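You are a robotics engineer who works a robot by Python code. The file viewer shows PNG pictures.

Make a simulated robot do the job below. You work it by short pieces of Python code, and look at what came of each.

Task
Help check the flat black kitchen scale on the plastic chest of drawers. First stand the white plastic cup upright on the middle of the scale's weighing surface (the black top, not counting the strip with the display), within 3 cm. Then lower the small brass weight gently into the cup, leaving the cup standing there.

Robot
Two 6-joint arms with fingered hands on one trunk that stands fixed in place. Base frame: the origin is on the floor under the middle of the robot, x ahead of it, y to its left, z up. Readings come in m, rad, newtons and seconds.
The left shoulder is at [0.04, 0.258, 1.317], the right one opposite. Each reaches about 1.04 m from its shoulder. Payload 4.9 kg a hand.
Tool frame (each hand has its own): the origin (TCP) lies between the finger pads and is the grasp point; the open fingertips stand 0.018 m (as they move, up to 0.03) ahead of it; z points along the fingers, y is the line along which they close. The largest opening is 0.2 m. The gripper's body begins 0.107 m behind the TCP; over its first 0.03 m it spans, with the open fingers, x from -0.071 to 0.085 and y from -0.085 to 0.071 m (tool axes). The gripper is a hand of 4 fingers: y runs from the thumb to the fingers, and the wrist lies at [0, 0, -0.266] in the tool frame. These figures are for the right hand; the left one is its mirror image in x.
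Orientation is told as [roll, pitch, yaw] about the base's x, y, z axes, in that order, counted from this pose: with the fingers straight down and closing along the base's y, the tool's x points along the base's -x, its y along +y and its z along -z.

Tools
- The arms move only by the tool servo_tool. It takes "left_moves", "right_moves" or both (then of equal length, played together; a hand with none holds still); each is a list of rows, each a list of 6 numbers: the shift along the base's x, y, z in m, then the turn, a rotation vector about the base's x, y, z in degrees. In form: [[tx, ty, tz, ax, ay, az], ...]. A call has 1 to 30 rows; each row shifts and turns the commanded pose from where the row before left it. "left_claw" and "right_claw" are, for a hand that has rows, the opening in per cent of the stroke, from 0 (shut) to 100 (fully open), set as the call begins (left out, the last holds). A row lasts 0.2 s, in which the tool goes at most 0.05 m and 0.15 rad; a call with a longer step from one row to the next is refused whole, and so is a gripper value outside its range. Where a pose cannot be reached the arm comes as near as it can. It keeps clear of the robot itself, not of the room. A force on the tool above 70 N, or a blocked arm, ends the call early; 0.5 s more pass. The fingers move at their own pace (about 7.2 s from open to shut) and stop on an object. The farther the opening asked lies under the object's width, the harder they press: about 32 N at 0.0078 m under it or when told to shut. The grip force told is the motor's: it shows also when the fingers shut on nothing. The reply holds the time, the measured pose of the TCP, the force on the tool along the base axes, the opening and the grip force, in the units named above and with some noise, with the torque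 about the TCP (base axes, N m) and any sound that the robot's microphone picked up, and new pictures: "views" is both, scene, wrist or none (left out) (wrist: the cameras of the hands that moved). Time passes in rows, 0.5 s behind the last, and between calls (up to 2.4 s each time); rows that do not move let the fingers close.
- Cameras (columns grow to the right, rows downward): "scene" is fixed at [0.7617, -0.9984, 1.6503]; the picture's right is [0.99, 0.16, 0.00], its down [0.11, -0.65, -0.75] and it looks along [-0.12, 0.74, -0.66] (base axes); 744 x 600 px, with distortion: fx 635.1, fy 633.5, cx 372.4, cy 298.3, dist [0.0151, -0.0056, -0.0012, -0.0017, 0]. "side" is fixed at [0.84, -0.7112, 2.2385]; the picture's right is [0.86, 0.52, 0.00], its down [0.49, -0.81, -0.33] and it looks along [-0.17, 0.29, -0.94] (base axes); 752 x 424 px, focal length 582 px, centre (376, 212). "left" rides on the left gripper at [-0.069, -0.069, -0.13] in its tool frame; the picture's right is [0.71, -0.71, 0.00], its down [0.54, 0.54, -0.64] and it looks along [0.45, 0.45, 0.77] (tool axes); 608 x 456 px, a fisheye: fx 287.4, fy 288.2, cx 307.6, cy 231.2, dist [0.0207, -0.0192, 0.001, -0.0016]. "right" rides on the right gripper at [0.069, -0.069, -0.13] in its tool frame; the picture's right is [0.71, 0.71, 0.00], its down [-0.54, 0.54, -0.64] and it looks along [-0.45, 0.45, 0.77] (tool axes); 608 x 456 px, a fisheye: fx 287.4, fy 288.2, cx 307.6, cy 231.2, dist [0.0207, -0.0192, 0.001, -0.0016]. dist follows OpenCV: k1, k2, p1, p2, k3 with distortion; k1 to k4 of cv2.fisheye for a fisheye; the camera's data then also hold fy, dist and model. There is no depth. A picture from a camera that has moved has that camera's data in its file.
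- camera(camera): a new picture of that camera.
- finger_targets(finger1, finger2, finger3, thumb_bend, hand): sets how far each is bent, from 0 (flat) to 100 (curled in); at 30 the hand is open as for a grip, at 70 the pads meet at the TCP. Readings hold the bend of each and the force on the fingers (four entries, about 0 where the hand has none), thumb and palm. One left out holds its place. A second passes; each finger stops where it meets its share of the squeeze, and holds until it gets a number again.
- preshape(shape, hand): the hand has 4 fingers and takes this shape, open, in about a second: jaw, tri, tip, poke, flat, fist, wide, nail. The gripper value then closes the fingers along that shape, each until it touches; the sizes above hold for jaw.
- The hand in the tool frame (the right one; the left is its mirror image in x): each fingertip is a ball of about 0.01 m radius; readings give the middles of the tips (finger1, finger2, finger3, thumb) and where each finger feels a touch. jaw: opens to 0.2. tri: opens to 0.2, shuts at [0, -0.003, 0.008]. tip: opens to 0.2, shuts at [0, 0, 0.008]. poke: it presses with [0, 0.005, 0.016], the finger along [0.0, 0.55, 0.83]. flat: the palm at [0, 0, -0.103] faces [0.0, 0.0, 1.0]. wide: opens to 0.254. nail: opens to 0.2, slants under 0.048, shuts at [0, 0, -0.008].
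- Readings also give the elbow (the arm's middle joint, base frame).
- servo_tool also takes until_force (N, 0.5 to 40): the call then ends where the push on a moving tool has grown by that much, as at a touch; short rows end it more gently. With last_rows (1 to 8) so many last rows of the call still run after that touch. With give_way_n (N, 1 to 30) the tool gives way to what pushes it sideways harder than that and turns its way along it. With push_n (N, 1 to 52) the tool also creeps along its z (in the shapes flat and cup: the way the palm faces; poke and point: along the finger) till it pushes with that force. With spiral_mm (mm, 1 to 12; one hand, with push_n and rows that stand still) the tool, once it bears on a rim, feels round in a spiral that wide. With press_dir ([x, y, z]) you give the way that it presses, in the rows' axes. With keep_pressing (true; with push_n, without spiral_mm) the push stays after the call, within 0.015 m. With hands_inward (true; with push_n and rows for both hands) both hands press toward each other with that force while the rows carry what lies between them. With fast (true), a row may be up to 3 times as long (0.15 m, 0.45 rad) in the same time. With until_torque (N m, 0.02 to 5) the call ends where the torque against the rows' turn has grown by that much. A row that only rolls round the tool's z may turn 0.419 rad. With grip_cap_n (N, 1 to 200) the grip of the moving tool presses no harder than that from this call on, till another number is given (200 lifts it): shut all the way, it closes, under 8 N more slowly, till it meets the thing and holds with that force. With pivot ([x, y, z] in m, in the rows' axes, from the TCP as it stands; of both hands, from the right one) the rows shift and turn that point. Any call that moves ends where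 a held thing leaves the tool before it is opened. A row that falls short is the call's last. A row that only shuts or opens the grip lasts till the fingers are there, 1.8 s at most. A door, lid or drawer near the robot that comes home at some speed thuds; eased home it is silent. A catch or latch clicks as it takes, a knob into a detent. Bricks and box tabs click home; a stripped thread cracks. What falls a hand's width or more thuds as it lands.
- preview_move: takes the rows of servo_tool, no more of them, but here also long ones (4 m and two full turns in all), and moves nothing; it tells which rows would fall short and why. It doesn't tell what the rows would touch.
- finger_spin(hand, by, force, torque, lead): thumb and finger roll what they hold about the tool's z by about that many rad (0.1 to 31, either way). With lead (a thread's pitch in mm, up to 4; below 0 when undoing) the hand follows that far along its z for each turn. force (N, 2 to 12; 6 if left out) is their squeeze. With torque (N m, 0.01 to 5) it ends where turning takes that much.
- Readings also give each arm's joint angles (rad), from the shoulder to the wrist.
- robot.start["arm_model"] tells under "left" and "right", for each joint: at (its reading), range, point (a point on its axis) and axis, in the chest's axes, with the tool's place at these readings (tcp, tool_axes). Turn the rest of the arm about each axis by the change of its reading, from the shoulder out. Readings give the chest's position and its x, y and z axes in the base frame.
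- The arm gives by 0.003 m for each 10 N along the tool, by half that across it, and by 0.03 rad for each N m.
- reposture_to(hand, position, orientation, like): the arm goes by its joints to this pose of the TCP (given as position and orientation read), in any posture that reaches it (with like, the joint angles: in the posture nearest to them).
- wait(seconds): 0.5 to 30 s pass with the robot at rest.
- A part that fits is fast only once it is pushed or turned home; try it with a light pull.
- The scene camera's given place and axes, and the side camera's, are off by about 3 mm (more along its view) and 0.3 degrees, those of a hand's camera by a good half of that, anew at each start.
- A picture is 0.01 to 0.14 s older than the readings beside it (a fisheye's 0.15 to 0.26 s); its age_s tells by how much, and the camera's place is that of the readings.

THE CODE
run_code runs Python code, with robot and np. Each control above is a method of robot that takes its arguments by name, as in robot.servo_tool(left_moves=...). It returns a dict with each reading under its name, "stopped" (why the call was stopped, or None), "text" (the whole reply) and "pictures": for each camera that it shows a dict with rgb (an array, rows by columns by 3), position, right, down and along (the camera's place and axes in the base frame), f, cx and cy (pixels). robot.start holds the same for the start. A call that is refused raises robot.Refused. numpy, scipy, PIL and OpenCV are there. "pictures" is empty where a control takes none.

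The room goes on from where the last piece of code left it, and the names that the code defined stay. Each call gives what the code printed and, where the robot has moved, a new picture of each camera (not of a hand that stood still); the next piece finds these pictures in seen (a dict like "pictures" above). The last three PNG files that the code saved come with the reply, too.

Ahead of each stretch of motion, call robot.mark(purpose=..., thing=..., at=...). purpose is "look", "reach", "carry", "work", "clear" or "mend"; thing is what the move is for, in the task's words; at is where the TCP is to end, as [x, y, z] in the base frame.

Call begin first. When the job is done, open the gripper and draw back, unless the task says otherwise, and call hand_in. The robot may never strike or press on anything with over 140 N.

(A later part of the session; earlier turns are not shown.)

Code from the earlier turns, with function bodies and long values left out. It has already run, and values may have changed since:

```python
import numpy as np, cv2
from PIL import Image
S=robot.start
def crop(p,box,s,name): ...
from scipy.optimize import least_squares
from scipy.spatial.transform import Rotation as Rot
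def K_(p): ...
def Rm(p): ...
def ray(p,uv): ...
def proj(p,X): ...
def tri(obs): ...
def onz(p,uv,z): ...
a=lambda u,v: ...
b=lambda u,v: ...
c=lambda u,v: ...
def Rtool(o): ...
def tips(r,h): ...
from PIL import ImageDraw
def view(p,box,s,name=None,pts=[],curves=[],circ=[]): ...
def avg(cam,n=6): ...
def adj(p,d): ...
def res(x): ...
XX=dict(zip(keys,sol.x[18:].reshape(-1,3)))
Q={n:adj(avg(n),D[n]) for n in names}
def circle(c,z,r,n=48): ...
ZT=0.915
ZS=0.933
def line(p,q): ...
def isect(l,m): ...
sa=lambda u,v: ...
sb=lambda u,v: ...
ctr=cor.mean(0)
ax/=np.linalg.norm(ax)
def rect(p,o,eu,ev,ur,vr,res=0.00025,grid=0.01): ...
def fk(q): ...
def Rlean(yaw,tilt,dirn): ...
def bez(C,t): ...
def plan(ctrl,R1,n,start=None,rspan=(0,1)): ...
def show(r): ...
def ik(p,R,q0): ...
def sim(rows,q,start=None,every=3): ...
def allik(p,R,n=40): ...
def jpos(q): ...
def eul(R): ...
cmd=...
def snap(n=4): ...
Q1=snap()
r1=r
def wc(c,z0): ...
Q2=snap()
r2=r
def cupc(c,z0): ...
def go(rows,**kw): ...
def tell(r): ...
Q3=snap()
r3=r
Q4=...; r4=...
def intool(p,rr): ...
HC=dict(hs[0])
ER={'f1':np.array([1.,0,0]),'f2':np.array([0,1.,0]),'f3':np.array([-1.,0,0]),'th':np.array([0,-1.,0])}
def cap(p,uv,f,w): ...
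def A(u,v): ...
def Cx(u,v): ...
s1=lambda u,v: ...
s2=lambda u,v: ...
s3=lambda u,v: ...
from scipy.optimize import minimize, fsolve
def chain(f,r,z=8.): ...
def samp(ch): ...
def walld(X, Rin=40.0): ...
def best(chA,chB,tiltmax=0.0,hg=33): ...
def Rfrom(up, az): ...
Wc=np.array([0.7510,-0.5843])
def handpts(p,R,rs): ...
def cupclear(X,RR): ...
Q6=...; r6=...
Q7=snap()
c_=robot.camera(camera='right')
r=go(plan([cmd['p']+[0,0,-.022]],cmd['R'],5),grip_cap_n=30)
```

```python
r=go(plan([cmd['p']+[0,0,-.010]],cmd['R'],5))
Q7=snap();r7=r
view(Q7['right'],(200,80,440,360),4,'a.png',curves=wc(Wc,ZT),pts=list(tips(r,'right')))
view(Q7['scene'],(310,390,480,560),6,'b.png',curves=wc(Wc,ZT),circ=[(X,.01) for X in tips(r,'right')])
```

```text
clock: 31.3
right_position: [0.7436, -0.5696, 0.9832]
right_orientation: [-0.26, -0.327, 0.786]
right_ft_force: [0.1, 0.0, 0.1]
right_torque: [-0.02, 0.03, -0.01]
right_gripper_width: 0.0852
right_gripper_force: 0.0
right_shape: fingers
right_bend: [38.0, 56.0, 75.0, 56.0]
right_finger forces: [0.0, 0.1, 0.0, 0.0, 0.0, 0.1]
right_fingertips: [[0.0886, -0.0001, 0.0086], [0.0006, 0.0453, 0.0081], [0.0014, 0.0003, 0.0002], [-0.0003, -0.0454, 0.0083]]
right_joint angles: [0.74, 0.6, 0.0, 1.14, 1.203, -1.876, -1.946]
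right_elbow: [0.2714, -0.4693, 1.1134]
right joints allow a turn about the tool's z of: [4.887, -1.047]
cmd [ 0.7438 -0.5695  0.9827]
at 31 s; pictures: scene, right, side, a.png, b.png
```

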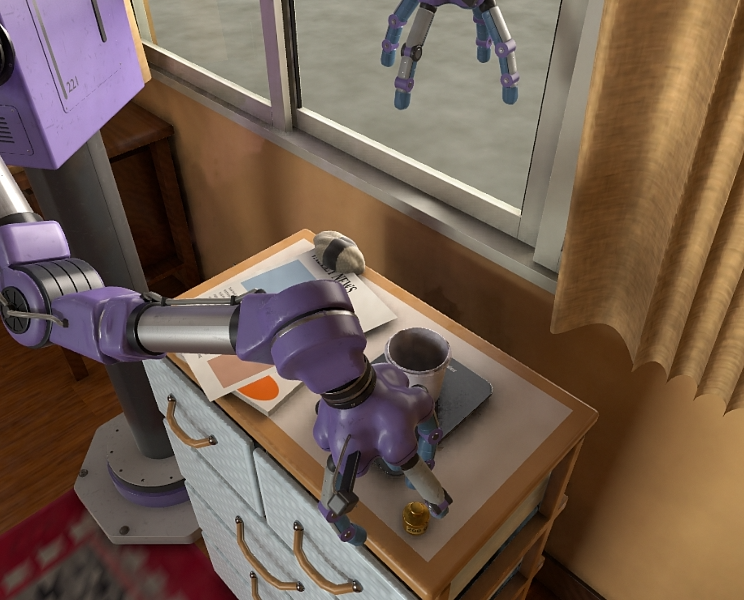

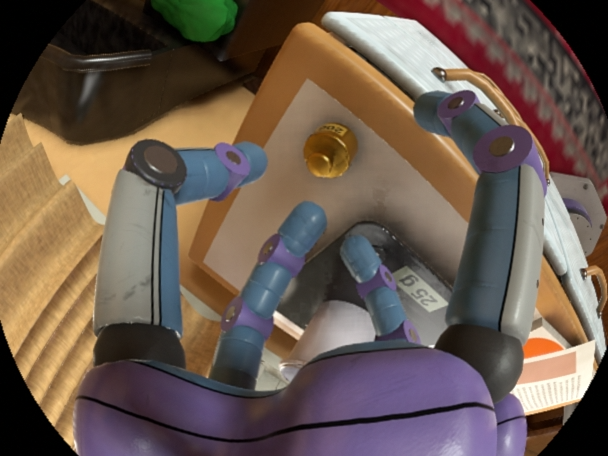

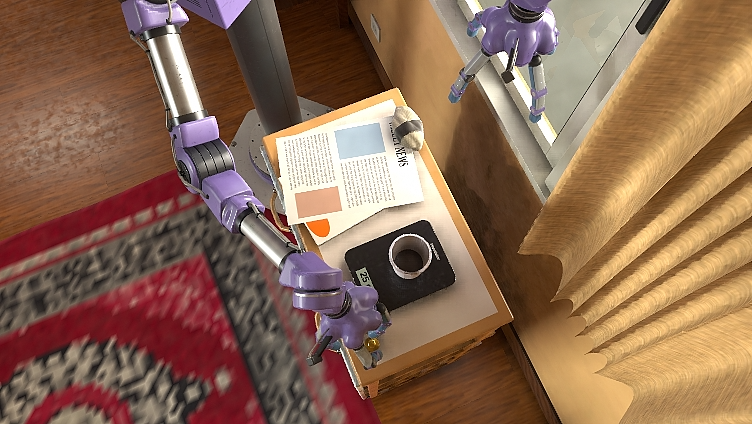

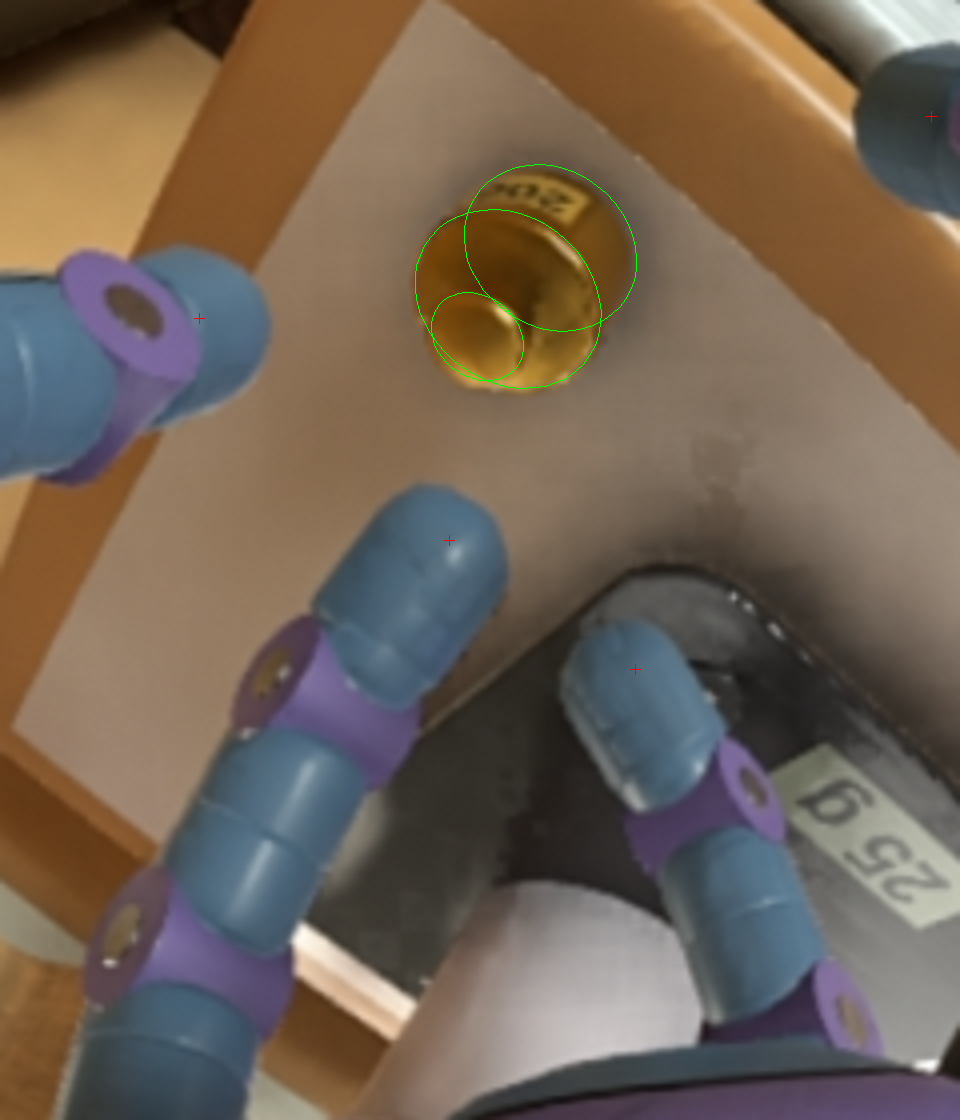

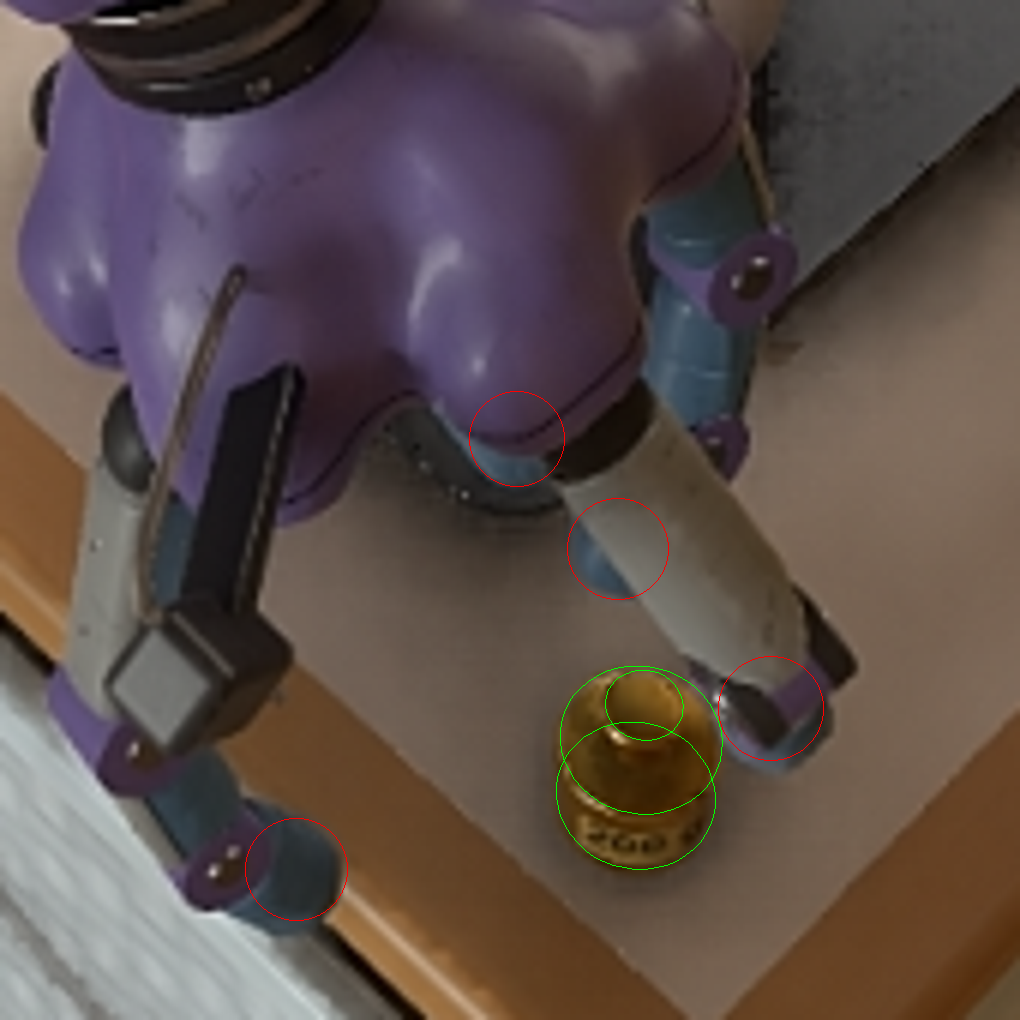

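```python
a70=chain('f3',10,8)[1];a75=chain('f3',-1.4,.2)[1];print(a70,a75)
def f3rz(bend):
    an=np.radians(a70+(a75-a70)*(bend-70)/5);L=np.array([60,40.5,31])
    return 56+L@np.sin(an),-110.5+L@np.cos(an)
u=lambda u_,v_:np.array([200+u_/4-.5,80+v_/4-.5])
print('f3 seen',cap(HC,u(121,936),'f3',.0115),cap(HC,u(271,674),'f3',.0105),'model',chain('f3',-1.4,.2)[0][1:3])
print('th seen',cap(HC,u(135,311),'th',.012),'model',chain('th',45.4,8)[0][1:3])
for bend in [75,78,80,81,82,83,84]:
    rf,zf=f3rz(bend);rt=np.sqrt(34.5**2-rf**2-(8-zf)**2)
    print(bend,np.round([rf,zf,rt],1),'off',np.degrees(np.arccos(rt/34.5)).round(),best(chain('th',rt)[0],chain('f3',rf,zf)[0]),best(chain('th',rt)[0],chain('f3',rf,zf)[0],.2)['drop'])
W=Image.new('RGB',(1440,720))
W.paste(view(Q7['right'],(300,120,360,180),12),(0,0));W.paste(view(Q3['right'],(12,38,84,110),10),(720,0));W.save('a.png')
```

```text
[ -5.7071 -29.1668 -40.8967] [ -8.0598 -37.3408 -51.9813]
f3 seen [ 45.6 -48. ] [ 20.4 -16.3] model [[-47.5876   0.     -51.0927]
 [-23.0221   0.     -18.8935]]
th seen [ 56.5 -19.4] model [[  0.     -81.882  -57.4241]
 [  0.     -59.3574 -20.7957]]
75 [-1.4  0.2 33.6] off 13.0 {'drop': np.float64(19.1), 'xy': array([3. , 4.9]), 'roll': array([8.7, 0. ]), 'tilt': np.float64(21.3), 'up_in_tool': array([-0.3  , -0.204, -0.932]), 'ok': np.float64(-0.0)} 18.4
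78 [-7.6 -5.2 31. ] off 26.0 {'drop': np.float64(16.0), 'xy': array([2.1, 2. ]), 'roll': array([4.3, 0. ]), 'tilt': np.float64(29.6), 'up_in_tool': array([-0.414, -0.269, -0.869]), 'ok': np.float64(-0.0)} 15.6
80 [-11.4  -9.1  27.7] off 36.0 {'drop': np.float64(13.3), 'xy': array([ 1. , -0.1]), 'roll': array([1.8, 0. ]), 'tilt': np.float64(35.1), 'up_in_tool': array([-0.488, -0.303, -0.818]), 'ok': np.float64(-0.0)} 13.3
81 [-13.2 -11.1  25.5] off 42.0 {'drop': np.float64(11.6), 'xy': array([-0.1,  0.4]), 'roll': array([2.6, 0. ]), 'tilt': np.float64(37.1), 'up_in_tool': array([-0.499, -0.338, -0.798]), 'ok': np.float64(0.0)} 11.6
82 [-14.9 -13.1  22.8] off 49.0 {'drop': np.float64(9.7), 'xy': array([-1.5,  0.6]), 'roll': array([ 3., -0.]), 'tilt': np.float64(39.7), 'up_in_tool': array([-0.52 , -0.371, -0.769]), 'ok': np.float64(-0.0)} 9.7
83 [-16.6 -15.2  19.4] off 56.0 {'drop': np.float64(7.5), 'xy': array([-3.3,  0.6]), 'roll': array([ 3.2, -0. ]), 'tilt': np.float64(43.1), 'up_in_tool': array([-0.551, -0.404, -0.731]), 'ok': np.float64(0.0)} 7.4
84 [-18.2 -17.4  14.7] off 65.0 {'drop': np.float64(4.7), 'xy': array([-6.4,  0.5]), 'roll': array([ 3.4, -0. ]), 'tilt': np.float64(47.3), 'up_in_tool': array([-0.592, -0.436, -0.678]), 'ok': np.float64(0.0)} 4.2
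at 31 s; pictures: a.png
```

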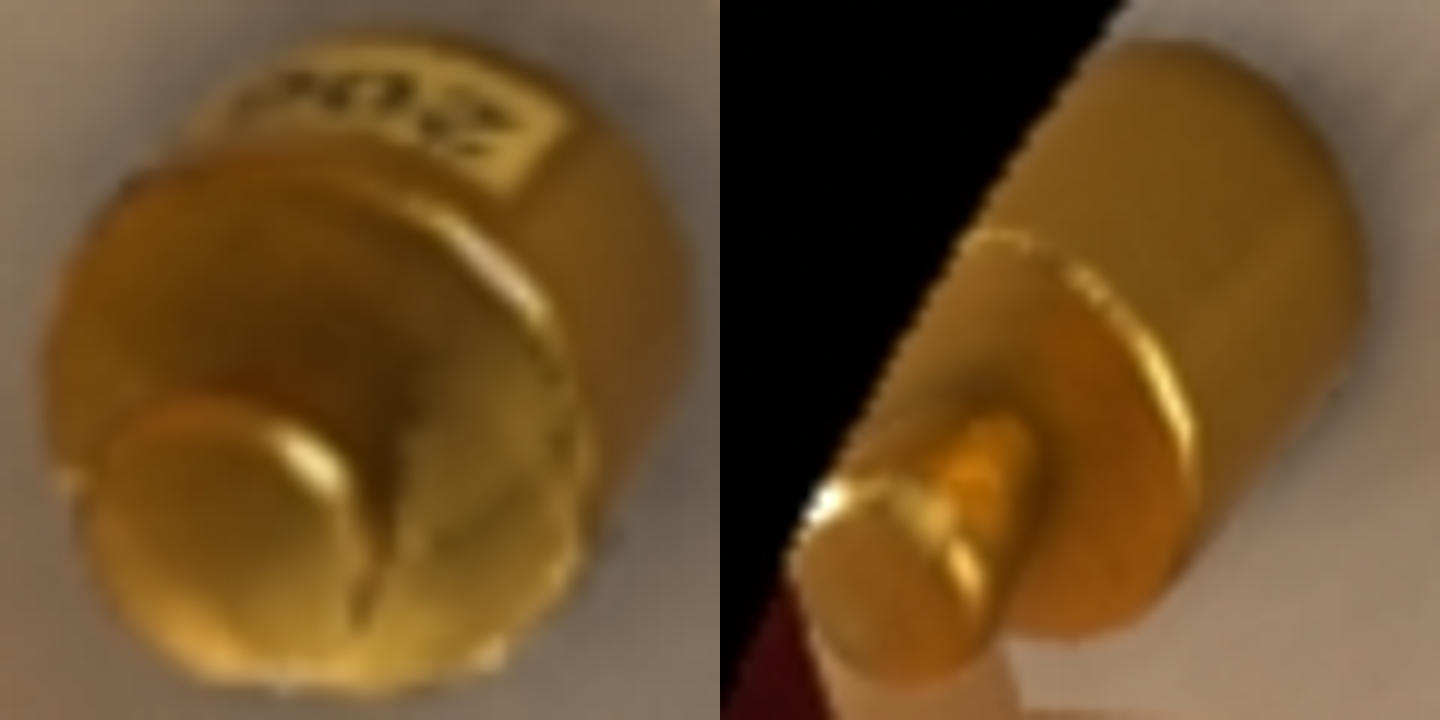

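```python
from scipy.interpolate import interp1d
rs_=np.arange(10,111,5.)
CH={f:interp1d(rs_,np.array([chain(f,x)[0] for x in rs_]),axis=0,kind='cubic',fill_value='extrapolate') for f in ['f1','f2','th']}
def ch3(bend):
    an=np.radians(a70+(a75-a70)*(bend-70)/5);L=np.array([60,40.5,31])
    p=np.array([56,-110.5])+np.vstack([[0,0],np.cumsum(np.c_[L*np.sin(an),L*np.cos(an)],0)])
    return np.outer(p[:,0],ER['f3'])+np.outer(p[:,1],[0,0,1])
def samp(ch):
    t=np.linspace(0,1,14)[:,None]
    return np.vstack([ch[i]+(ch[i+1]-ch[i])*t for i in range(3)]),np.repeat([12,11,10.3],14)
def wall(X):
    Y=np.c_[np.hypot(X[:,0],X[:,1]),X[:,2]];a_=np.array([34.5,0]);b_=np.array([41.8,82.5]);t=np.clip((Y-a_)@(b_-a_)/((b_-a_)@(b_-a_)),0,1)
    return np.minimum(np.linalg.norm(Y-a_-t[:,None]*(b_-a_),axis=1)-1.6,np.linalg.norm(Y-[43.5,81],axis=1)-2.7)
def config(bend,roll,tilt,gap=34.5):
    B=ch3(bend);tb=B[-1];rt=np.sqrt(gap**2-tb[0]**2-(8-tb[2])**2);A_=CH['th'](rt)
    m=(A_[-1]+tb)/2;ex=tb-A_[-1];ex/=np.linalg.norm(ex)
    up=(A_[2]+B[2])/2-m;up-=ex*(up@ex);up/=np.linalg.norm(up);F=np.array([ex,np.cross(up,ex),up])
    Ry=Rot.from_rotvec([0,np.radians(tilt),0]).as_matrix()
    return A_,B,m,Ry@Rot.from_rotvec([np.radians(roll),0,0]).as_matrix()@F,Ry,rt
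tt=np.linspace(0,2*np.pi,16);WB=np.c_[16.5*np.cos(tt),16.5*np.sin(tt),np.full(16,-33)]
def full(bend,tmax=0.01,mg=0,mo=3):
    def con(x):
        A_,B,m,R,Ry,rt=config(bend,x[3],x[4]);o=[]
        for ch in (A_,B):
            P_,R_=samp(ch);o.append(walld((P_-m)@R.T+x[:3],40.2)-R_-mg)
        o.append(walld(WB@Ry.T+x[:3])-2)
        for ch in (CH['f1'](x[5]),CH['f2'](x[6])):
            P_,R_=samp(ch);X=(P_-m)@R.T+x[:3];o.append(wall(X)-R_-mo);o.append(X[:,2]-R_-mo)
        return np.concatenate(o)
    s=minimize(lambda x:x[2],[0,0,80,10,0,85,75],constraints={'type':'ineq','fun':con},bounds=[(-20,20),(-20,20),(30,100),(-30,35),(-tmax,tmax),(50,110),(40,110)],method='SLSQP',options={'maxiter':300})
    R=config(bend,s.x[3],s.x[4])[3]
    return s.x,R,con(s.x).min()
for tm in [.01,12]:
  for bend in [75,77,78,79,80,81,82,83,84]:
    x,R,ok=full(bend,tm);print(bend,'drop',(x[2]-37).round(1),x.round(1),R[2].round(3),np.degrees(np.arccos(-R[2,2])).round(1),ok.round(2))
```

```text
75 drop 17.5 [ 3.5  3.7 54.5  7.   0.  85.  75. ] [-0.328 -0.201 -0.923] 22.6 -0.0
77 drop 15.5 [ 2.3  5.  52.5  8.3  0.  85.  75. ] [-0.335 -0.262 -0.905] 25.2 -0.0
78 drop 14.4 [ 2.2  1.6 51.4  3.7  0.  70.4 75. ] [-0.424 -0.266 -0.866] 30.0 -0.0
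79 drop 13.0 [ 1.3  4.  50.   6.6  0.  68.6 75. ] [-0.398 -0.313 -0.862] 30.4 -0.0
80 drop 11.8 [ 0.5  6.  48.8  8.7  0.  65.2 50.1] [-0.388 -0.363 -0.847] 32.1 -0.0
81 drop 10.6 [ 0.5  7.7 47.6  9.7 -0.  59.9 51.3] [-0.399 -0.407 -0.822] 34.8 -0.0
82 drop 10.5 [ 4.6 11.  47.5 10.5 -0.  56.9 52.8] [-0.42  -0.453 -0.786] 38.1 0.0
83 drop 12.8 [ 7.6 10.2 49.8 10.4 -0.  58.7 54.9] [-0.46  -0.492 -0.739] 42.3 -0.0
84 drop 15.8 [ 8.9  7.5 52.8 11.5 -0.  62.9 58.1] [-0.501 -0.542 -0.674] 47.6 -0.0
75 drop 16.5 [-1.8  1.2 53.5  1.7  7.7 75.6 75. ] [-0.417 -0.319 -0.851] 31.6 0.0
77 drop 15.0 [-1.2  1.1 52.   1.8  5.7 64.9 75. ] [-0.451 -0.323 -0.832] 33.7 -0.0
78 drop 14.1 [-0.6  1.3 51.1  2.7  4.1 63.9 75. ] [-0.454 -0.323 -0.83 ] 33.9 -0.0
79 drop 12.9 [-0.7  3.4 49.9  5.2  3.2 62.7 75. ] [-0.433 -0.35  -0.83 ] 33.9 -0.0
80 drop 11.7 [-0.4  5.4 48.7  7.6  1.6 61.5 67.6] [-0.414 -0.376 -0.829] 34.0 -0.0
81 drop 10.3 [ 3.4  4.6 47.3  7.4 -4.4 60.6 73.8] [-0.401 -0.328 -0.855] 31.2 -0.0
82 drop 8.7 [ 4.8  6.5 45.7  9.2 -7.3 58.6 56.2] [-0.378 -0.352 -0.856] 31.1 -0.0
83 drop 6.9 [  7.    7.4  43.9  10.1 -12.   56.7  50.1] [-0.354 -0.361 -0.863] 30.4 -0.0
84 drop 9.3 [  7.9   6.   46.3  11.  -12.   59.5  52.6] [-0.386 -0.436 -0.813] 35.6 -0.0
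at 31 s; pictures: none, as the robot has not moved
```

```python
VS=[(S,Q),(r1,Q1),(r2,Q2),(r3,Q3),(r4,Q4),(r6,Q6),(r7,Q7)]
FT={k:XX[k] for k in ['corner_in_front','corner_in_back','d1','d2','d3','d4']};FT['knob']=np.r_[Wc,ZT+.0345]
def world(H,rr):
    Rt=Rtool(rr['right_orientation']);q=dict(H);q['position']=Rt@H['position']+rr['right_position']
    for k in ['right','down','along']: q[k]=Rt@H[k]
    return q
W=Image.new('RGB',(7*200,7*200));det={}
for i,(rr,q) in enumerate(VS):
    p=q['right']
    for j,(k,X) in enumerate(FT.items()):
        uv=proj(p,X)[0]
        if not(14<uv[0]<594 and 14<uv[1]<442): continue
        g=p['rgb'].astype(np.float32);g=g[...,2] if 'corner' in k else g.mean(2)
        d_=cv2.cornerSubPix(np.ascontiguousarray(g),np.float32([[uv]]),(4,4),(-1,-1),(3,50,.01))[0,0] if k!='knob' else uv
        det[i,k]=d_;x0,y0=(uv.round()-12).astype(int)
        im=view(p,(x0,y0,x0+25,y0+25),8,pts=[X],curves=[circle(X,X[2],.008)] if k=='knob' else []);dd=ImageDraw.Draw(im);u_,v_=(d_+.5-[x0,y0])*8;dd.ellipse([u_-2,v_-2,u_+2,v_+2],fill='cyan')
        W.paste(im,(j*200,i*200))
W.save('a.png')
W=Image.new('RGB',(4*300,4*300))
for i,(rr,q) in enumerate([(r1,Q1),(r2,Q2),(r6,Q6),(r7,Q7)]):
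    H=dict(HC);H['rgb']=q['right']['rgb']
    for j,X in enumerate(np.array(rr['right_fingertips'])):
        x0,y0=(proj(H,X)[0].round()-30).astype(int);dv=X-H['position'];dv/=np.linalg.norm(dv);e1=np.cross(dv,[0,0,1]);e1/=np.linalg.norm(e1);e2=np.cross(dv,e1);t=np.linspace(0,6.284,40)
        W.paste(view(H,(x0,y0,x0+60,y0+60),5,pts=[X],curves=[X+.0105*(np.outer(np.cos(t),e1)+np.outer(np.sin(t),e2))]),(j*300,i*300))
W.save('b.png')
```

```text
at 31 s; pictures: a.png, b.png
```

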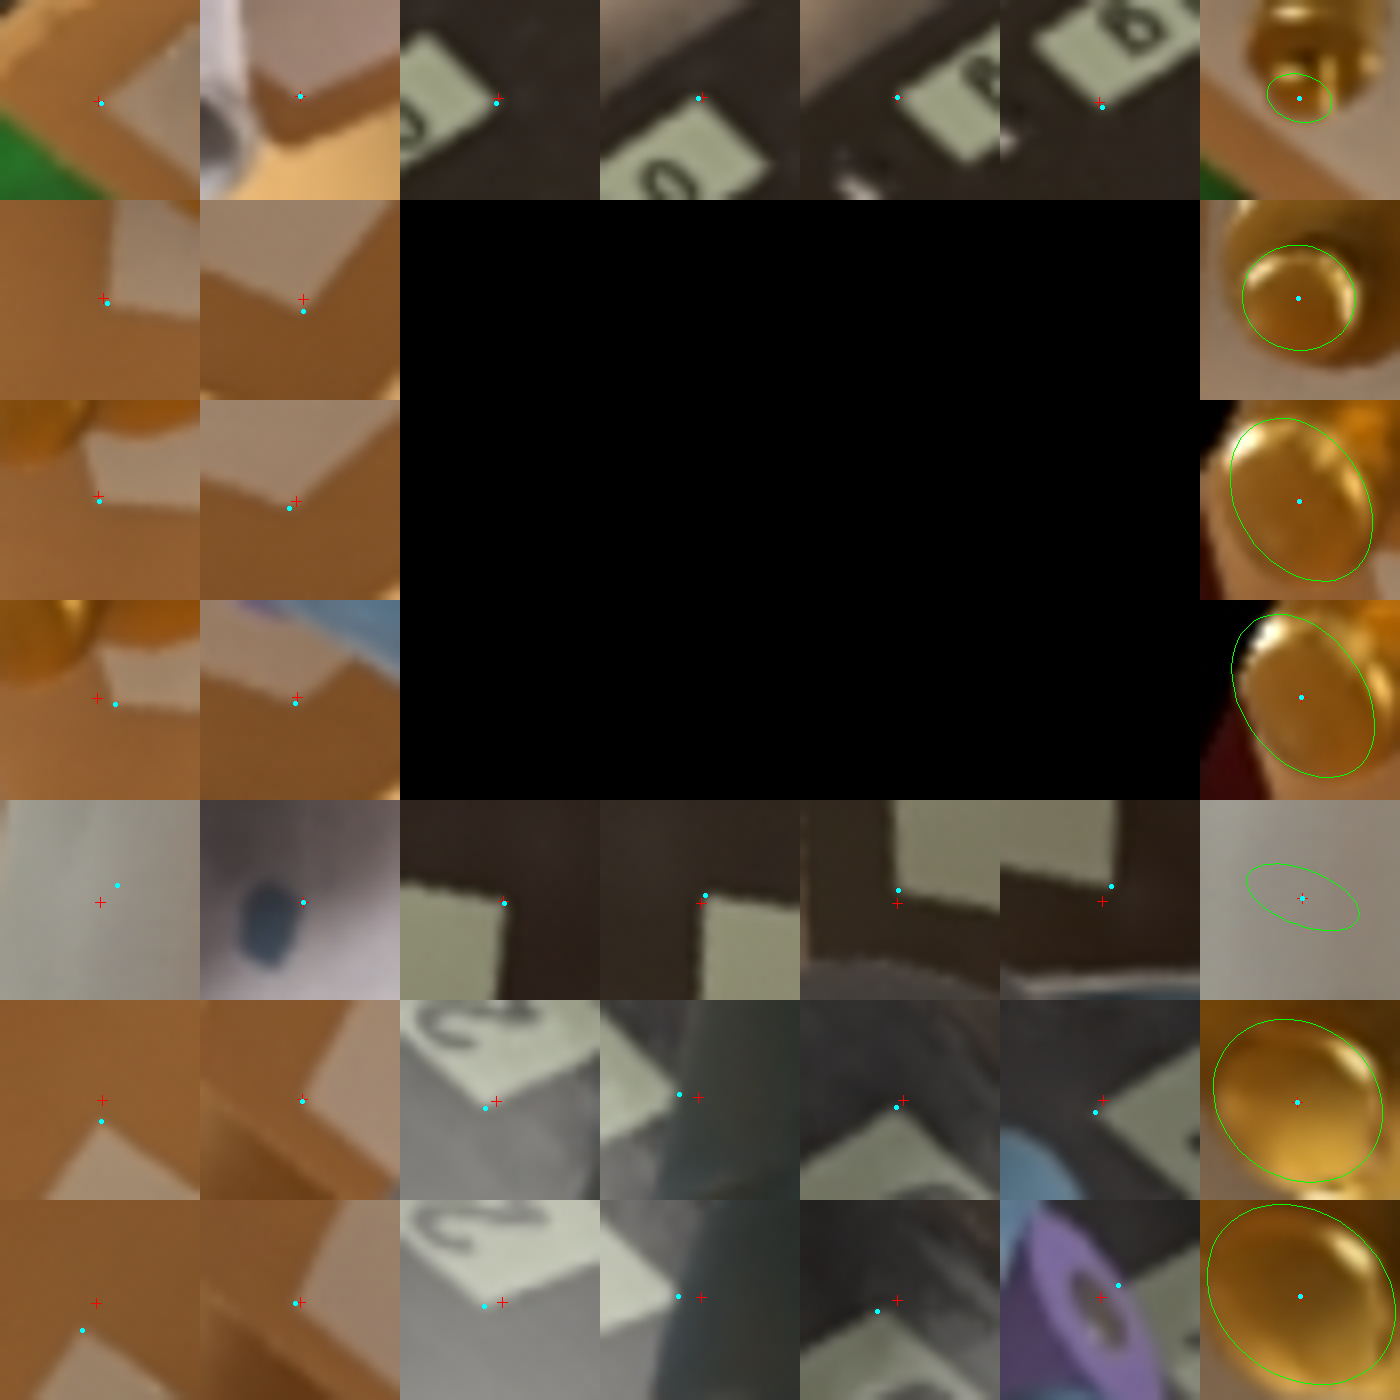

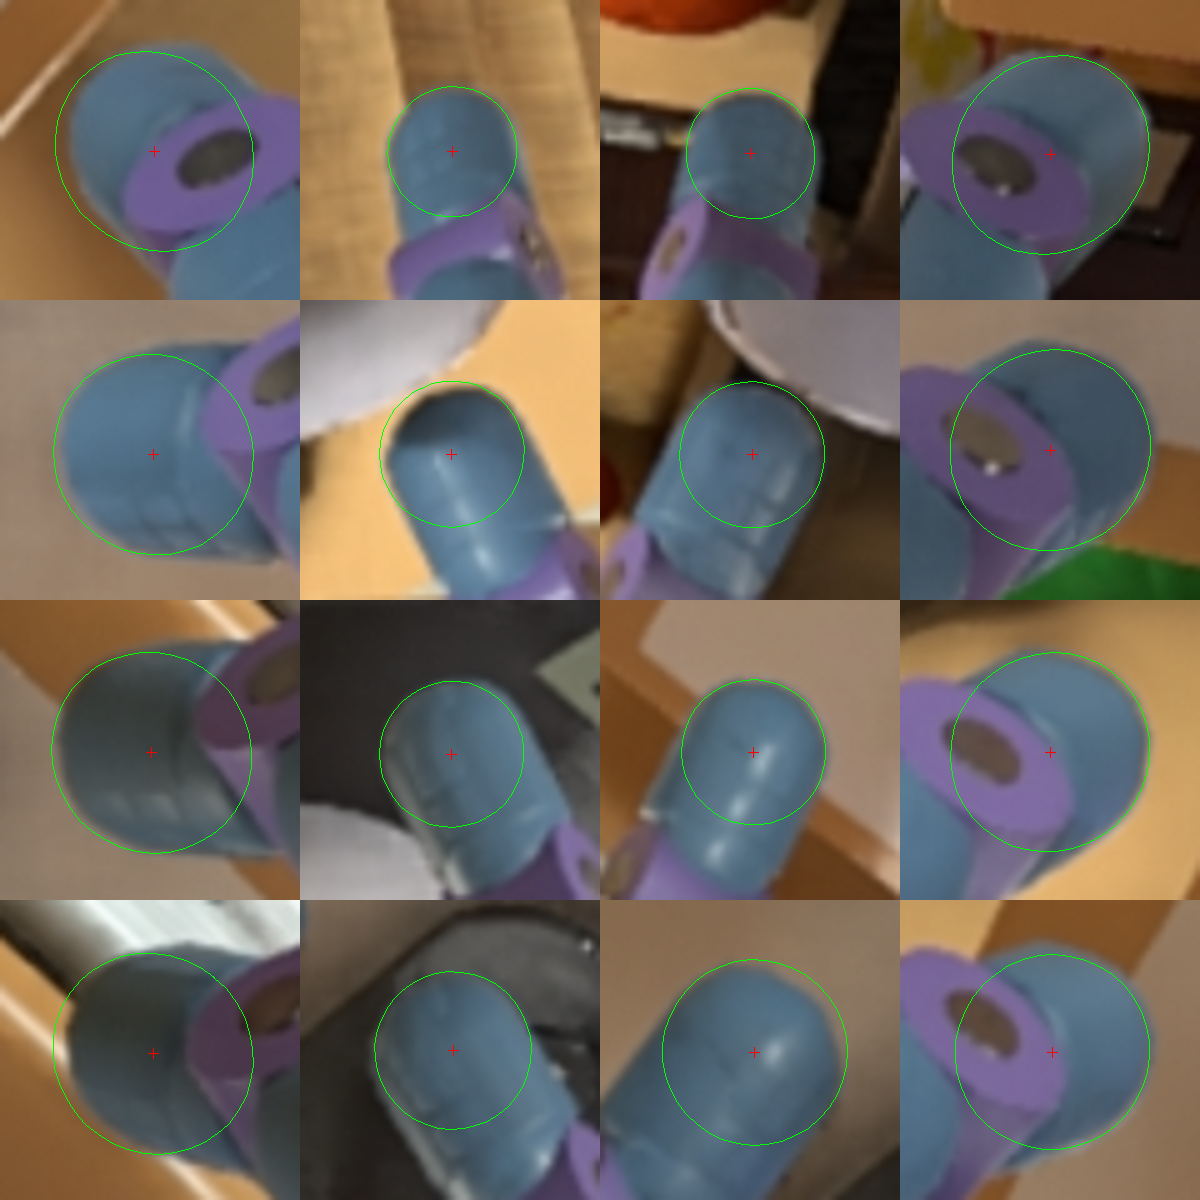

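```python
ko={0:(0,0),1:(0,.3),2:(-.2,-.2),3:(.9,.1),5:(-.1,.5),6:(-.6,.6)}
bad={(4,'corner_in_front'),(4,'corner_in_back'),(4,'knob'),(5,'d2'),(6,'d2'),(6,'d4')}
OB=[(i,list(FT).index(k),np.array(uv)+(ko[i] if k=='knob' else 0)) for (i,k),uv in det.items() if (i,k) not in bad]
F0=np.array(list(FT.values()));nv=len(VS)
def res2(x):
    Dv=x[:6*nv].reshape(nv,6);Dc=x[6*nv:6*nv+6];X=x[6*nv+6:].reshape(-1,3)
    cams=[adj(q['right'],Dv[i]+Dc) for i,(rr,q) in enumerate(VS)]
    return np.concatenate([(Dv/([.0006]*3+[.002]*3)).ravel(),Dc/([.0007]*3+[.002]*3),((X-F0)/.002).ravel()]+[(proj(cams[i],X[j])[0]-uv)/.4 for i,j,uv in OB])
s2_=least_squares(res2,np.r_[np.zeros(6*nv+6),F0.ravel()],x_scale=.001)
FX=dict(zip(FT,s2_.x[6*nv+6:].reshape(-1,3)));print(s2_.cost,s2_.x[:6*nv+6].reshape(-1,6))
for k in FX: print(k,FX[k],FX[k]-FT[k])
cam7=adj(Q7['right'],s2_.x[36:42]+s2_.x[42:48])
def toolpose(cam):
    Rt=Rm(cam).T@Rm(HC);return cam['position']-Rt@HC['position'],Rt
pt,Rt=toolpose(cam7);print('tool by camera',pt,eul(Rt),'cmd',cmd['p'],eul(cmd['R']))
en=FX['corner_in_front']-FX['corner_in_back'];en[2]=0;en/=np.linalg.norm(en);et=np.cross([0,0,1],en)
K=FX['knob'];o=np.r_[K[:2],ZT]
W=Image.new('RGB',(1200,1100))
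W.paste(rect(Q['side'],o,et,en,(-.12,.12),(0,.11),res=.0002),(0,0));W.paste(rect(Q6['right'],o,et,en,(-.12,.12),(0,.11),res=.0002),(0,550));W.save('a.png')
rect(Q['scene'],o,et,en,(-.12,.12),(0,.13),res=.0002).save('b.png')
print((Q['side']['position']-o)@en,(Q6['right']['position']-o)@en,Q6['right']['position'][2]-ZT,(Q['scene']['position']-o)@en)
```

```text
11.60590046578422 [[-0.      0.     -0.      0.0004  0.0004 -0.0005]
 [-0.     -0.0003  0.0001 -0.0012 -0.0003  0.0004]
 [ 0.0002 -0.0002  0.0002 -0.0006 -0.001  -0.0004]
 [-0.0001 -0.0001 -0.0005 -0.0004  0.0014 -0.0004]
 [ 0.0001  0.0007  0.0002  0.0018 -0.0008  0.0011]
 [-0.0001 -0.     -0.0001 -0.0004  0.0007  0.0007]
 [ 0.0003 -0.0002 -0.0003 -0.0003 -0.0009  0.0004]
 [ 0.0005 -0.0001 -0.0006 -0.0008 -0.0004  0.0013]]
corner_in_front [ 0.7708 -0.6318  0.915 ] [0.0003 0.0013 0.0002]
corner_in_back [ 0.9569 -0.3724  0.915 ] [ 0.0005  0.0004 -0.0004]
d1 [ 0.6472 -0.4439  0.9332] [0.0007 0.0001 0.0003]
d2 [ 0.6334 -0.4637  0.9327] [ 0.0006 -0.0002 -0.0009]
d3 [ 0.6823 -0.4983  0.9331] [ 0.0002  0.0006 -0.0001]
d4 [ 0.6961 -0.4787  0.933 ] [ 0.0002  0.0014 -0.0003]
knob [ 0.7506 -0.5844  0.9489] [-0.0004 -0.0001 -0.0006]
tool by camera [ 0.7435 -0.5688  0.9845] [-0.2627912858696316, -0.3260802015316022, 0.7873548451638959] cmd [ 0.7438 -0.5695  0.9827] [-0.25651661264432335, -0.32619914455339094, 0.7853981633974482]
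0.05173433226467471 0.10781972331240276 0.21324397605166867 0.32822761380649984
at 31 s; pictures: a.png, b.png
```

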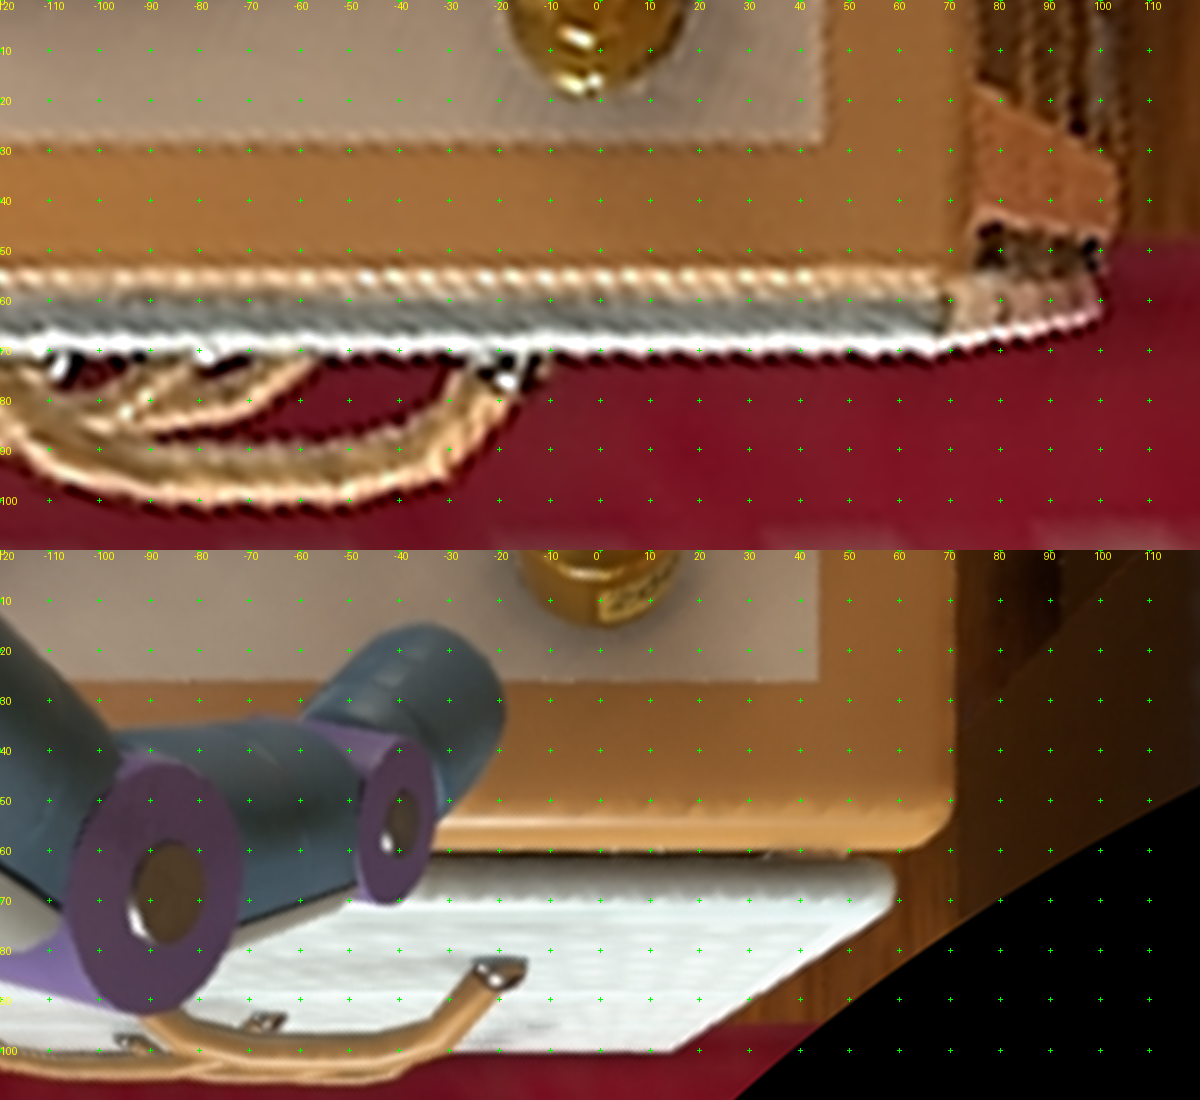

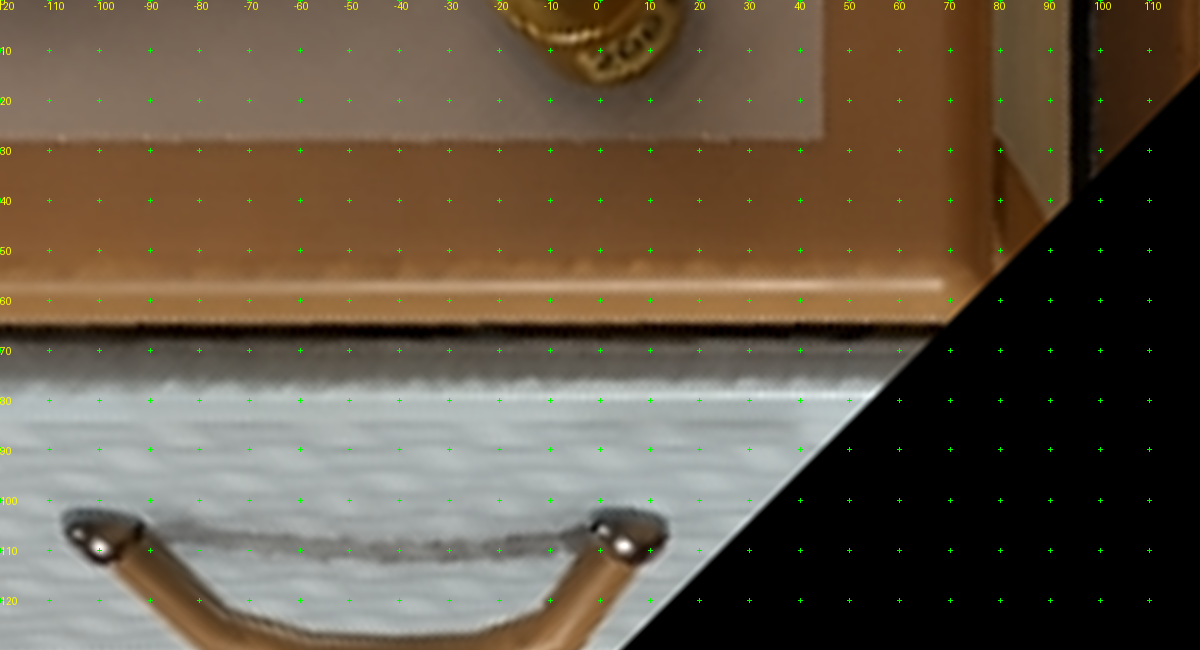

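```python
def fixroll(bend,roll,tilt=0,mg=0,gap=34.5):
    A_,B,m,R,Ry,rt=config(bend,roll,tilt,gap)
    def con(x): return np.concatenate([walld((samp(ch)[0]-m)@R.T+x,40.2)-samp(ch)[1]-mg for ch in (A_,B)]+[walld(WB@Ry.T+x)-2])
    x=minimize(lambda x:x[2],[0,0,80],constraints={'type':'ineq','fun':con},method='SLSQP').x
    out=[]
    for f in ['f1','f2']:
        cs=[]
        for rr in np.arange(40,111,2.5):
            P_,R_=samp(CH[f](rr));X=(P_-m)@R.T+x;cs.append((min((wall(X)-R_).min(),(X[:,2]-R_).min()).round(1),rr,np.hypot(*X[-1,:2]).round()))
        out.append(np.array(max(cs)))
    return x,R,out
for bend in [79,80,81]:
    for roll in [8,11,14,17]:
        x,R,o_=fixroll(bend,roll);print(bend,roll,'drop',(x[2]-38).round(1),x.round(1),R[2].round(2),o_)
def chestclear(X,RR):
    e=(X-K)@en;z=X[:,2]-ZT
    d1=np.where((e<.058)&(z<0),np.maximum(e-.058,z),np.hypot(np.maximum(e-.058,0),np.maximum(z,0)))
    d2=np.hypot(np.maximum(e-.071,0),np.maximum(z+.025,0))
    u_=np.abs((X-ctr)@ax)-.109;v_=np.abs((X-ctr)@np.cross(ax,[0,0,1]))-.085
    d3=np.linalg.norm(np.maximum(np.c_[u_,v_,X[:,2]-ZS-.002],0),axis=1)
    return np.minimum(np.minimum(d1,d2),d3)-RR
def wclear(X,RR):
    rho=np.linalg.norm(X[:,:2]-K[:2],axis=1);z=X[:,2]-ZT
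    return np.minimum(np.hypot(np.maximum(rho-.0165,0),np.maximum(z-.0225,0)),np.hypot(np.maximum(rho-.008,0),np.maximum(z-.036,0)))-RR
for roll in [8,11,14]:
  A_,B,m,R,Ry,rt=config(80,roll,0);Rg=Rfrom(R[2],-135);pgw=K-Rg@m/1000
  print('roll',roll,'turn',np.degrees(Rot.from_matrix(Rg@cmd['R'].T).as_rotvec()),pgw)
  for f,rl in [('f1',[88,95,105]),('f2',[15,18,21,24,28,32]),('th',[45,38,34,30,28])]:
    o_=[]
    for rr in rl:
        P_,R_=samp(CH[f](rr));X=P_/1000@Rg.T+pgw;o_.append((rr,float((chestclear(X,R_/1000).min()*1000).round(1)),float((wclear(X,R_/1000).min()*1000).round(1))))
    print(' ',f,o_)
```

```text
79 8 drop 12.1 [ 1.5  5.3 50.1] [-0.38 -0.32 -0.87] [array([ 6.8, 62.5, 56. ]), array([12.6, 52.5, 61. ])]
79 11 drop 12.6 [ 1.1  7.8 50.6] [-0.33 -0.34 -0.88] [array([ 9.6, 62.5, 59. ]), array([11.2, 55. , 61. ])]
79 14 drop 13.3 [ 1.2 10.6 51.3] [-0.28 -0.36 -0.89] [array([12.7, 62.5, 63. ]), array([10.3, 55. , 60. ])]
79 17 drop 14.3 [ 0.9 13.1 52.3] [-0.23 -0.38 -0.89] [array([16.2, 62.5, 66. ]), array([ 9.7, 55. , 58. ])]
80 8 drop 10.8 [ 0.5  5.3 48.8] [-0.4  -0.36 -0.85] [array([ 3.7, 62.5, 53. ]), array([ 9.7, 52.5, 58. ])]
80 11 drop 11.4 [ 0.6  8.3 49.4] [-0.35 -0.38 -0.85] [array([ 6.5, 62.5, 57. ]), array([ 7.6, 55. , 58. ])]
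80 14 drop 12.1 [ 0.4 11.  50.1] [-0.31 -0.4  -0.86] [array([ 9.9, 60. , 58. ]), array([ 6.3, 55. , 56. ])]
80 17 drop 13.4 [ 0.4 13.6 51.4] [-0.26 -0.43 -0.87] [array([13.4, 60. , 62. ]), array([ 5.8, 55. , 54. ])]
81 8 drop 9.4 [-0.2  5.7 47.4] [-0.42 -0.39 -0.82] [array([ 0.6, 62.5, 50. ]), array([ 6.5, 52.5, 55. ])]
81 11 drop 9.9 [-0.3  8.6 47.9] [-0.38 -0.42 -0.82] [array([ 4., 60., 52.]), array([ 3.9, 55. , 54. ])]
81 14 drop 11.0 [-0.3 11.4 49. ] [-0.34 -0.45 -0.83] [array([ 7.1, 60. , 56. ]), array([ 2.7, 55. , 51. ])]
81 17 drop 12.3 [-0.1 14.3 50.3] [-0.29 -0.47 -0.83] [array([10.6, 60. , 60. ]), array([ 1.2, 55. , 49. ])]
roll 8 turn [-2.0262 -8.7731 -2.9434] [ 0.7471 -0.5701  0.9458]
  f1 [(88, -0.5, 44.1), (95, 1.3, 50.4), (105, 3.8, 59.5)]
  f2 [(15, -0.3, -0.2), (18, -2.4, 2.4), (21, -4.6, 5.1), (24, -6.5, 7.8), (28, -9.1, 11.5), (32, -10.3, 15.1)]
  th [(45, 29.7, 13.2), (38, 27.2, 7.5), (34, 25.8, 4.2), (30, 24.4, 0.8), (28, 23.7, -0.8)]
roll 11 turn [-4.8211 -7.6084 -3.143 ] [ 0.7471 -0.5703  0.9452]
  f1 [(88, 1.5, 46.1), (95, 5.4, 52.6), (105, 8.1, 61.9)]
  f2 [(15, -1.6, -0.8), (18, -3.6, 1.8), (21, -5.8, 4.4), (24, -7.7, 7.1), (28, -9.9, 10.7), (32, -10.3, 14.3)]
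  th [(45, 30.2, 13.5), (38, 27.5, 7.7), (34, 26.0, 4.2), (30, 24.4, 0.8), (28, 23.7, -0.8)]
roll 14 turn [-7.6019 -6.4233 -3.2745] [ 0.7471 -0.5704  0.9446]
  f1 [(88, 3.4, 47.9), (95, 9.6, 54.5), (105, 12.5, 64.0)]
  f2 [(15, -2.9, -1.5), (18, -4.7, 1.1), (21, -6.8, 3.7), (24, -8.9, 6.4), (28, -10.3, 9.9), (32, -10.3, 13.5)]
  th [(45, 30.6, 13.7), (38, 27.7, 7.7), (34, 26.1, 4.2), (30, 24.5, 0.8), (28, 23.7, -0.8)]
at 31 s; pictures: none, as the robot has not moved
```

```python
def chestclear(X,RR):
    e=(X-K)@en;z=X[:,2]-ZT
    d1=np.where((e<.058)&(z<0),np.maximum(e-.058,z),np.hypot(np.maximum(e-.058,0),np.maximum(z,0)))
    d2=np.hypot(np.maximum(e-.071,0),np.maximum(z+.025,0))
    u_=np.abs((X-ctr)@ax)-.109;v_=np.abs((X-ctr)@np.cross(ax,[0,0,1]))-.085
    d3=np.linalg.norm(np.maximum(np.c_[u_,v_,X[:,2]-ZS],0),axis=1)
    return np.array([(np.minimum(d1,d2)-RR).min(),(d3-RR).min(),wclear(X,RR).min()])*1000
for bend,roll in [(80,11),(80,9),(79.5,10)]:
 for az in [-125,-115,-105,-95]:
  A_,B,m,R,Ry,rt=config(bend,roll,0);Rg=Rfrom(R[2],az);pgw=K-Rg@m/1000
  q,e=ik(pgw,Rg,r['right_joint angles'])
  print(bend,'roll',roll,'az',az,q.round(2),round(e,4),jpos(q)[3])
  for f,rl in [('f1',[88,95,105]),('f2',[18,20,22,25])]:
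    o_=[]
    for rr in rl:
        P_,R_=samp(CH[f](rr));X=P_/1000@Rg.T+pgw;o_.append((rr,chestclear(X,R_/1000).round(1).tolist()))
    print('   ',f,o_)
```

```text
80 roll 11 az -125 [ 0.58  0.64  0.    1.23  1.17 -1.59 -2.19] 0.0 [ 0.2303 -0.4813  1.084 ]
    f1 [(88, [4.1, 88.9, 46.1]), (95, [6.5, 94.9, 52.6]), (105, [10.3, 103.6, 61.9])]
    f2 [(18, [6.2, 1.3, 1.8]), (20, [5.4, -0.0, 3.6]), (22, [4.6, -1.2, 5.3]), (25, [3.5, -2.8, 8.0])]
80 roll 11 az -115 [ 0.61  0.66  0.    1.16  1.29 -1.62 -2.4 ] 0.0 [ 0.2346 -0.4878  1.0941]
    f1 [(88, [4.4, 95.2, 46.1]), (95, [6.6, 101.4, 52.6]), (105, [10.4, 110.3, 61.9])]
    f2 [(18, [6.2, 7.3, 1.8]), (20, [5.4, 6.4, 3.6]), (22, [4.6, 5.6, 5.3]), (25, [3.5, 4.6, 8.0])]
80 roll 11 az -105 [ 0.66  0.67  0.    1.06  1.39 -1.67 -2.61] 0.0 [ 0.2454 -0.4901  1.1065]
    f1 [(88, [2.6, 100.7, 46.1]), (95, [5.7, 107.0, 52.6]), (105, [8.3, 116.1, 61.9])]
    f2 [(18, [6.2, 13.4, 1.8]), (20, [5.4, 12.7, 3.6]), (22, [4.6, 12.1, 5.3]), (25, [3.5, 11.3, 8.0])]
80 roll 11 az -95 [ 0.74  0.67  0.    0.93  1.46 -1.74 -2.81] 0.0 [ 0.2628 -0.4884  1.123 ]
    f1 [(88, [-1.4, 105.5, 46.1]), (95, [4.2, 111.9, 52.6]), (105, [4.5, 121.0, 61.9])]
    f2 [(18, [6.2, 18.8, 1.8]), (20, [5.4, 18.2, 3.6]), (22, [4.6, 17.7, 5.3]), (25, [3.5, 16.9, 8.0])]
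80 roll 9 az -125 [ 0.58  0.65  0.    1.22  1.21 -1.58 -2.2 ] 0.0 [ 0.2288 -0.485   1.0863]
    f1 [(88, [2.7, 87.6, 44.7]), (95, [3.7, 93.6, 51.2]), (105, [7.6, 102.1, 60.3])]
    f2 [(18, [6.9, 1.7, 2.2]), (20, [6.2, 0.4, 4.0]), (22, [5.4, -1.0, 5.8]), (25, [4.3, -2.7, 8.5])]
80 roll 9 az -115 [ 0.61  0.67  0.    1.14  1.33 -1.62 -2.41] 0.0 [ 0.2353 -0.4901  1.0971]
    f1 [(88, [3.1, 93.9, 44.7]), (95, [3.8, 100.0, 51.2]), (105, [7.7, 108.7, 60.3])]
    f2 [(18, [6.9, 7.4, 2.2]), (20, [6.2, 6.4, 4.0]), (22, [5.4, 5.5, 5.8]), (25, [4.3, 4.3, 8.5])]
80 roll 9 az -105 [ 0.68  0.67  0.    1.03  1.43 -1.68 -2.62] 0.0 [ 0.2484 -0.491   1.1105]
    f1 [(88, [1.4, 99.4, 44.7]), (95, [2.9, 105.6, 51.2]), (105, [5.6, 114.5, 60.3])]
    f2 [(18, [6.9, 13.3, 2.2]), (20, [6.2, 12.5, 4.0]), (22, [5.4, 11.8, 5.8]), (25, [4.3, 10.9, 8.5])]
80 roll 9 az -95 [ 0.77  0.66  0.    0.88  1.49 -1.76 -2.82] 0.0 [ 0.2683 -0.4881  1.1291]
    f1 [(88, [-2.5, 104.1, 44.7]), (95, [2.1, 110.4, 51.2]), (105, [1.6, 119.5, 60.3])]
    f2 [(18, [6.9, 18.4, 2.2]), (20, [6.2, 17.8, 4.0]), (22, [5.4, 17.1, 5.8]), (25, [4.3, 16.4, 8.5])]
79.5 roll 10 az -125 [ 0.6   0.64  0.    1.2   1.2  -1.63 -2.19] 0.0 [ 0.2354 -0.4811  1.0881]
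    f1 [(88, [4.6, 89.0, 46.7]), (95, [6.8, 95.0, 53.2]), (105, [10.8, 103.7, 62.4])]
    f2 [(18, [7.0, 2.5, 2.6]), (20, [6.3, 1.1, 4.4]), (22, [5.6, -0.1, 6.2]), (25, [4.5, -1.7, 8.9])]
79.5 roll 10 az -115 [ 0.63  0.66  0.    1.13  1.31 -1.66 -2.4 ] 0.0 [ 0.2411 -0.4865  1.0986]
    f1 [(88, [5.1, 95.3, 46.7]), (95, [7.0, 101.5, 53.2]), (105, [11.0, 110.4, 62.4])]
    f2 [(18, [7.0, 8.3, 2.6]), (20, [6.3, 7.3, 4.4]), (22, [5.6, 6.5, 6.2]), (25, [4.5, 5.4, 8.9])]
79.5 roll 10 az -105 [ 0.69  0.66  0.    1.02  1.4  -1.71 -2.61] 0.0 [ 0.2531 -0.4879  1.1118]
    f1 [(88, [3.4, 100.9, 46.7]), (95, [6.1, 107.2, 53.2]), (105, [8.9, 116.3, 62.4])]
    f2 [(18, [7.0, 14.2, 2.6]), (20, [6.3, 13.5, 4.4]), (22, [5.6, 12.8, 6.2]), (25, [4.5, 12.0, 8.9])]
79.5 roll 10 az -95 [ 0.78  0.66  0.    0.88  1.46 -1.78 -2.81] 0.0 [ 0.2713 -0.4856  1.1298]
    f1 [(88, [-0.5, 105.7, 46.7]), (95, [4.8, 112.1, 53.2]), (105, [5.1, 121.3, 62.4])]
    f2 [(18, [7.0, 19.4, 2.6]), (20, [6.3, 18.8, 4.4]), (22, [5.6, 18.2, 6.2]), (25, [4.5, 17.6, 8.9])]
at 31 s; pictures: none, as the robot has not moved
```

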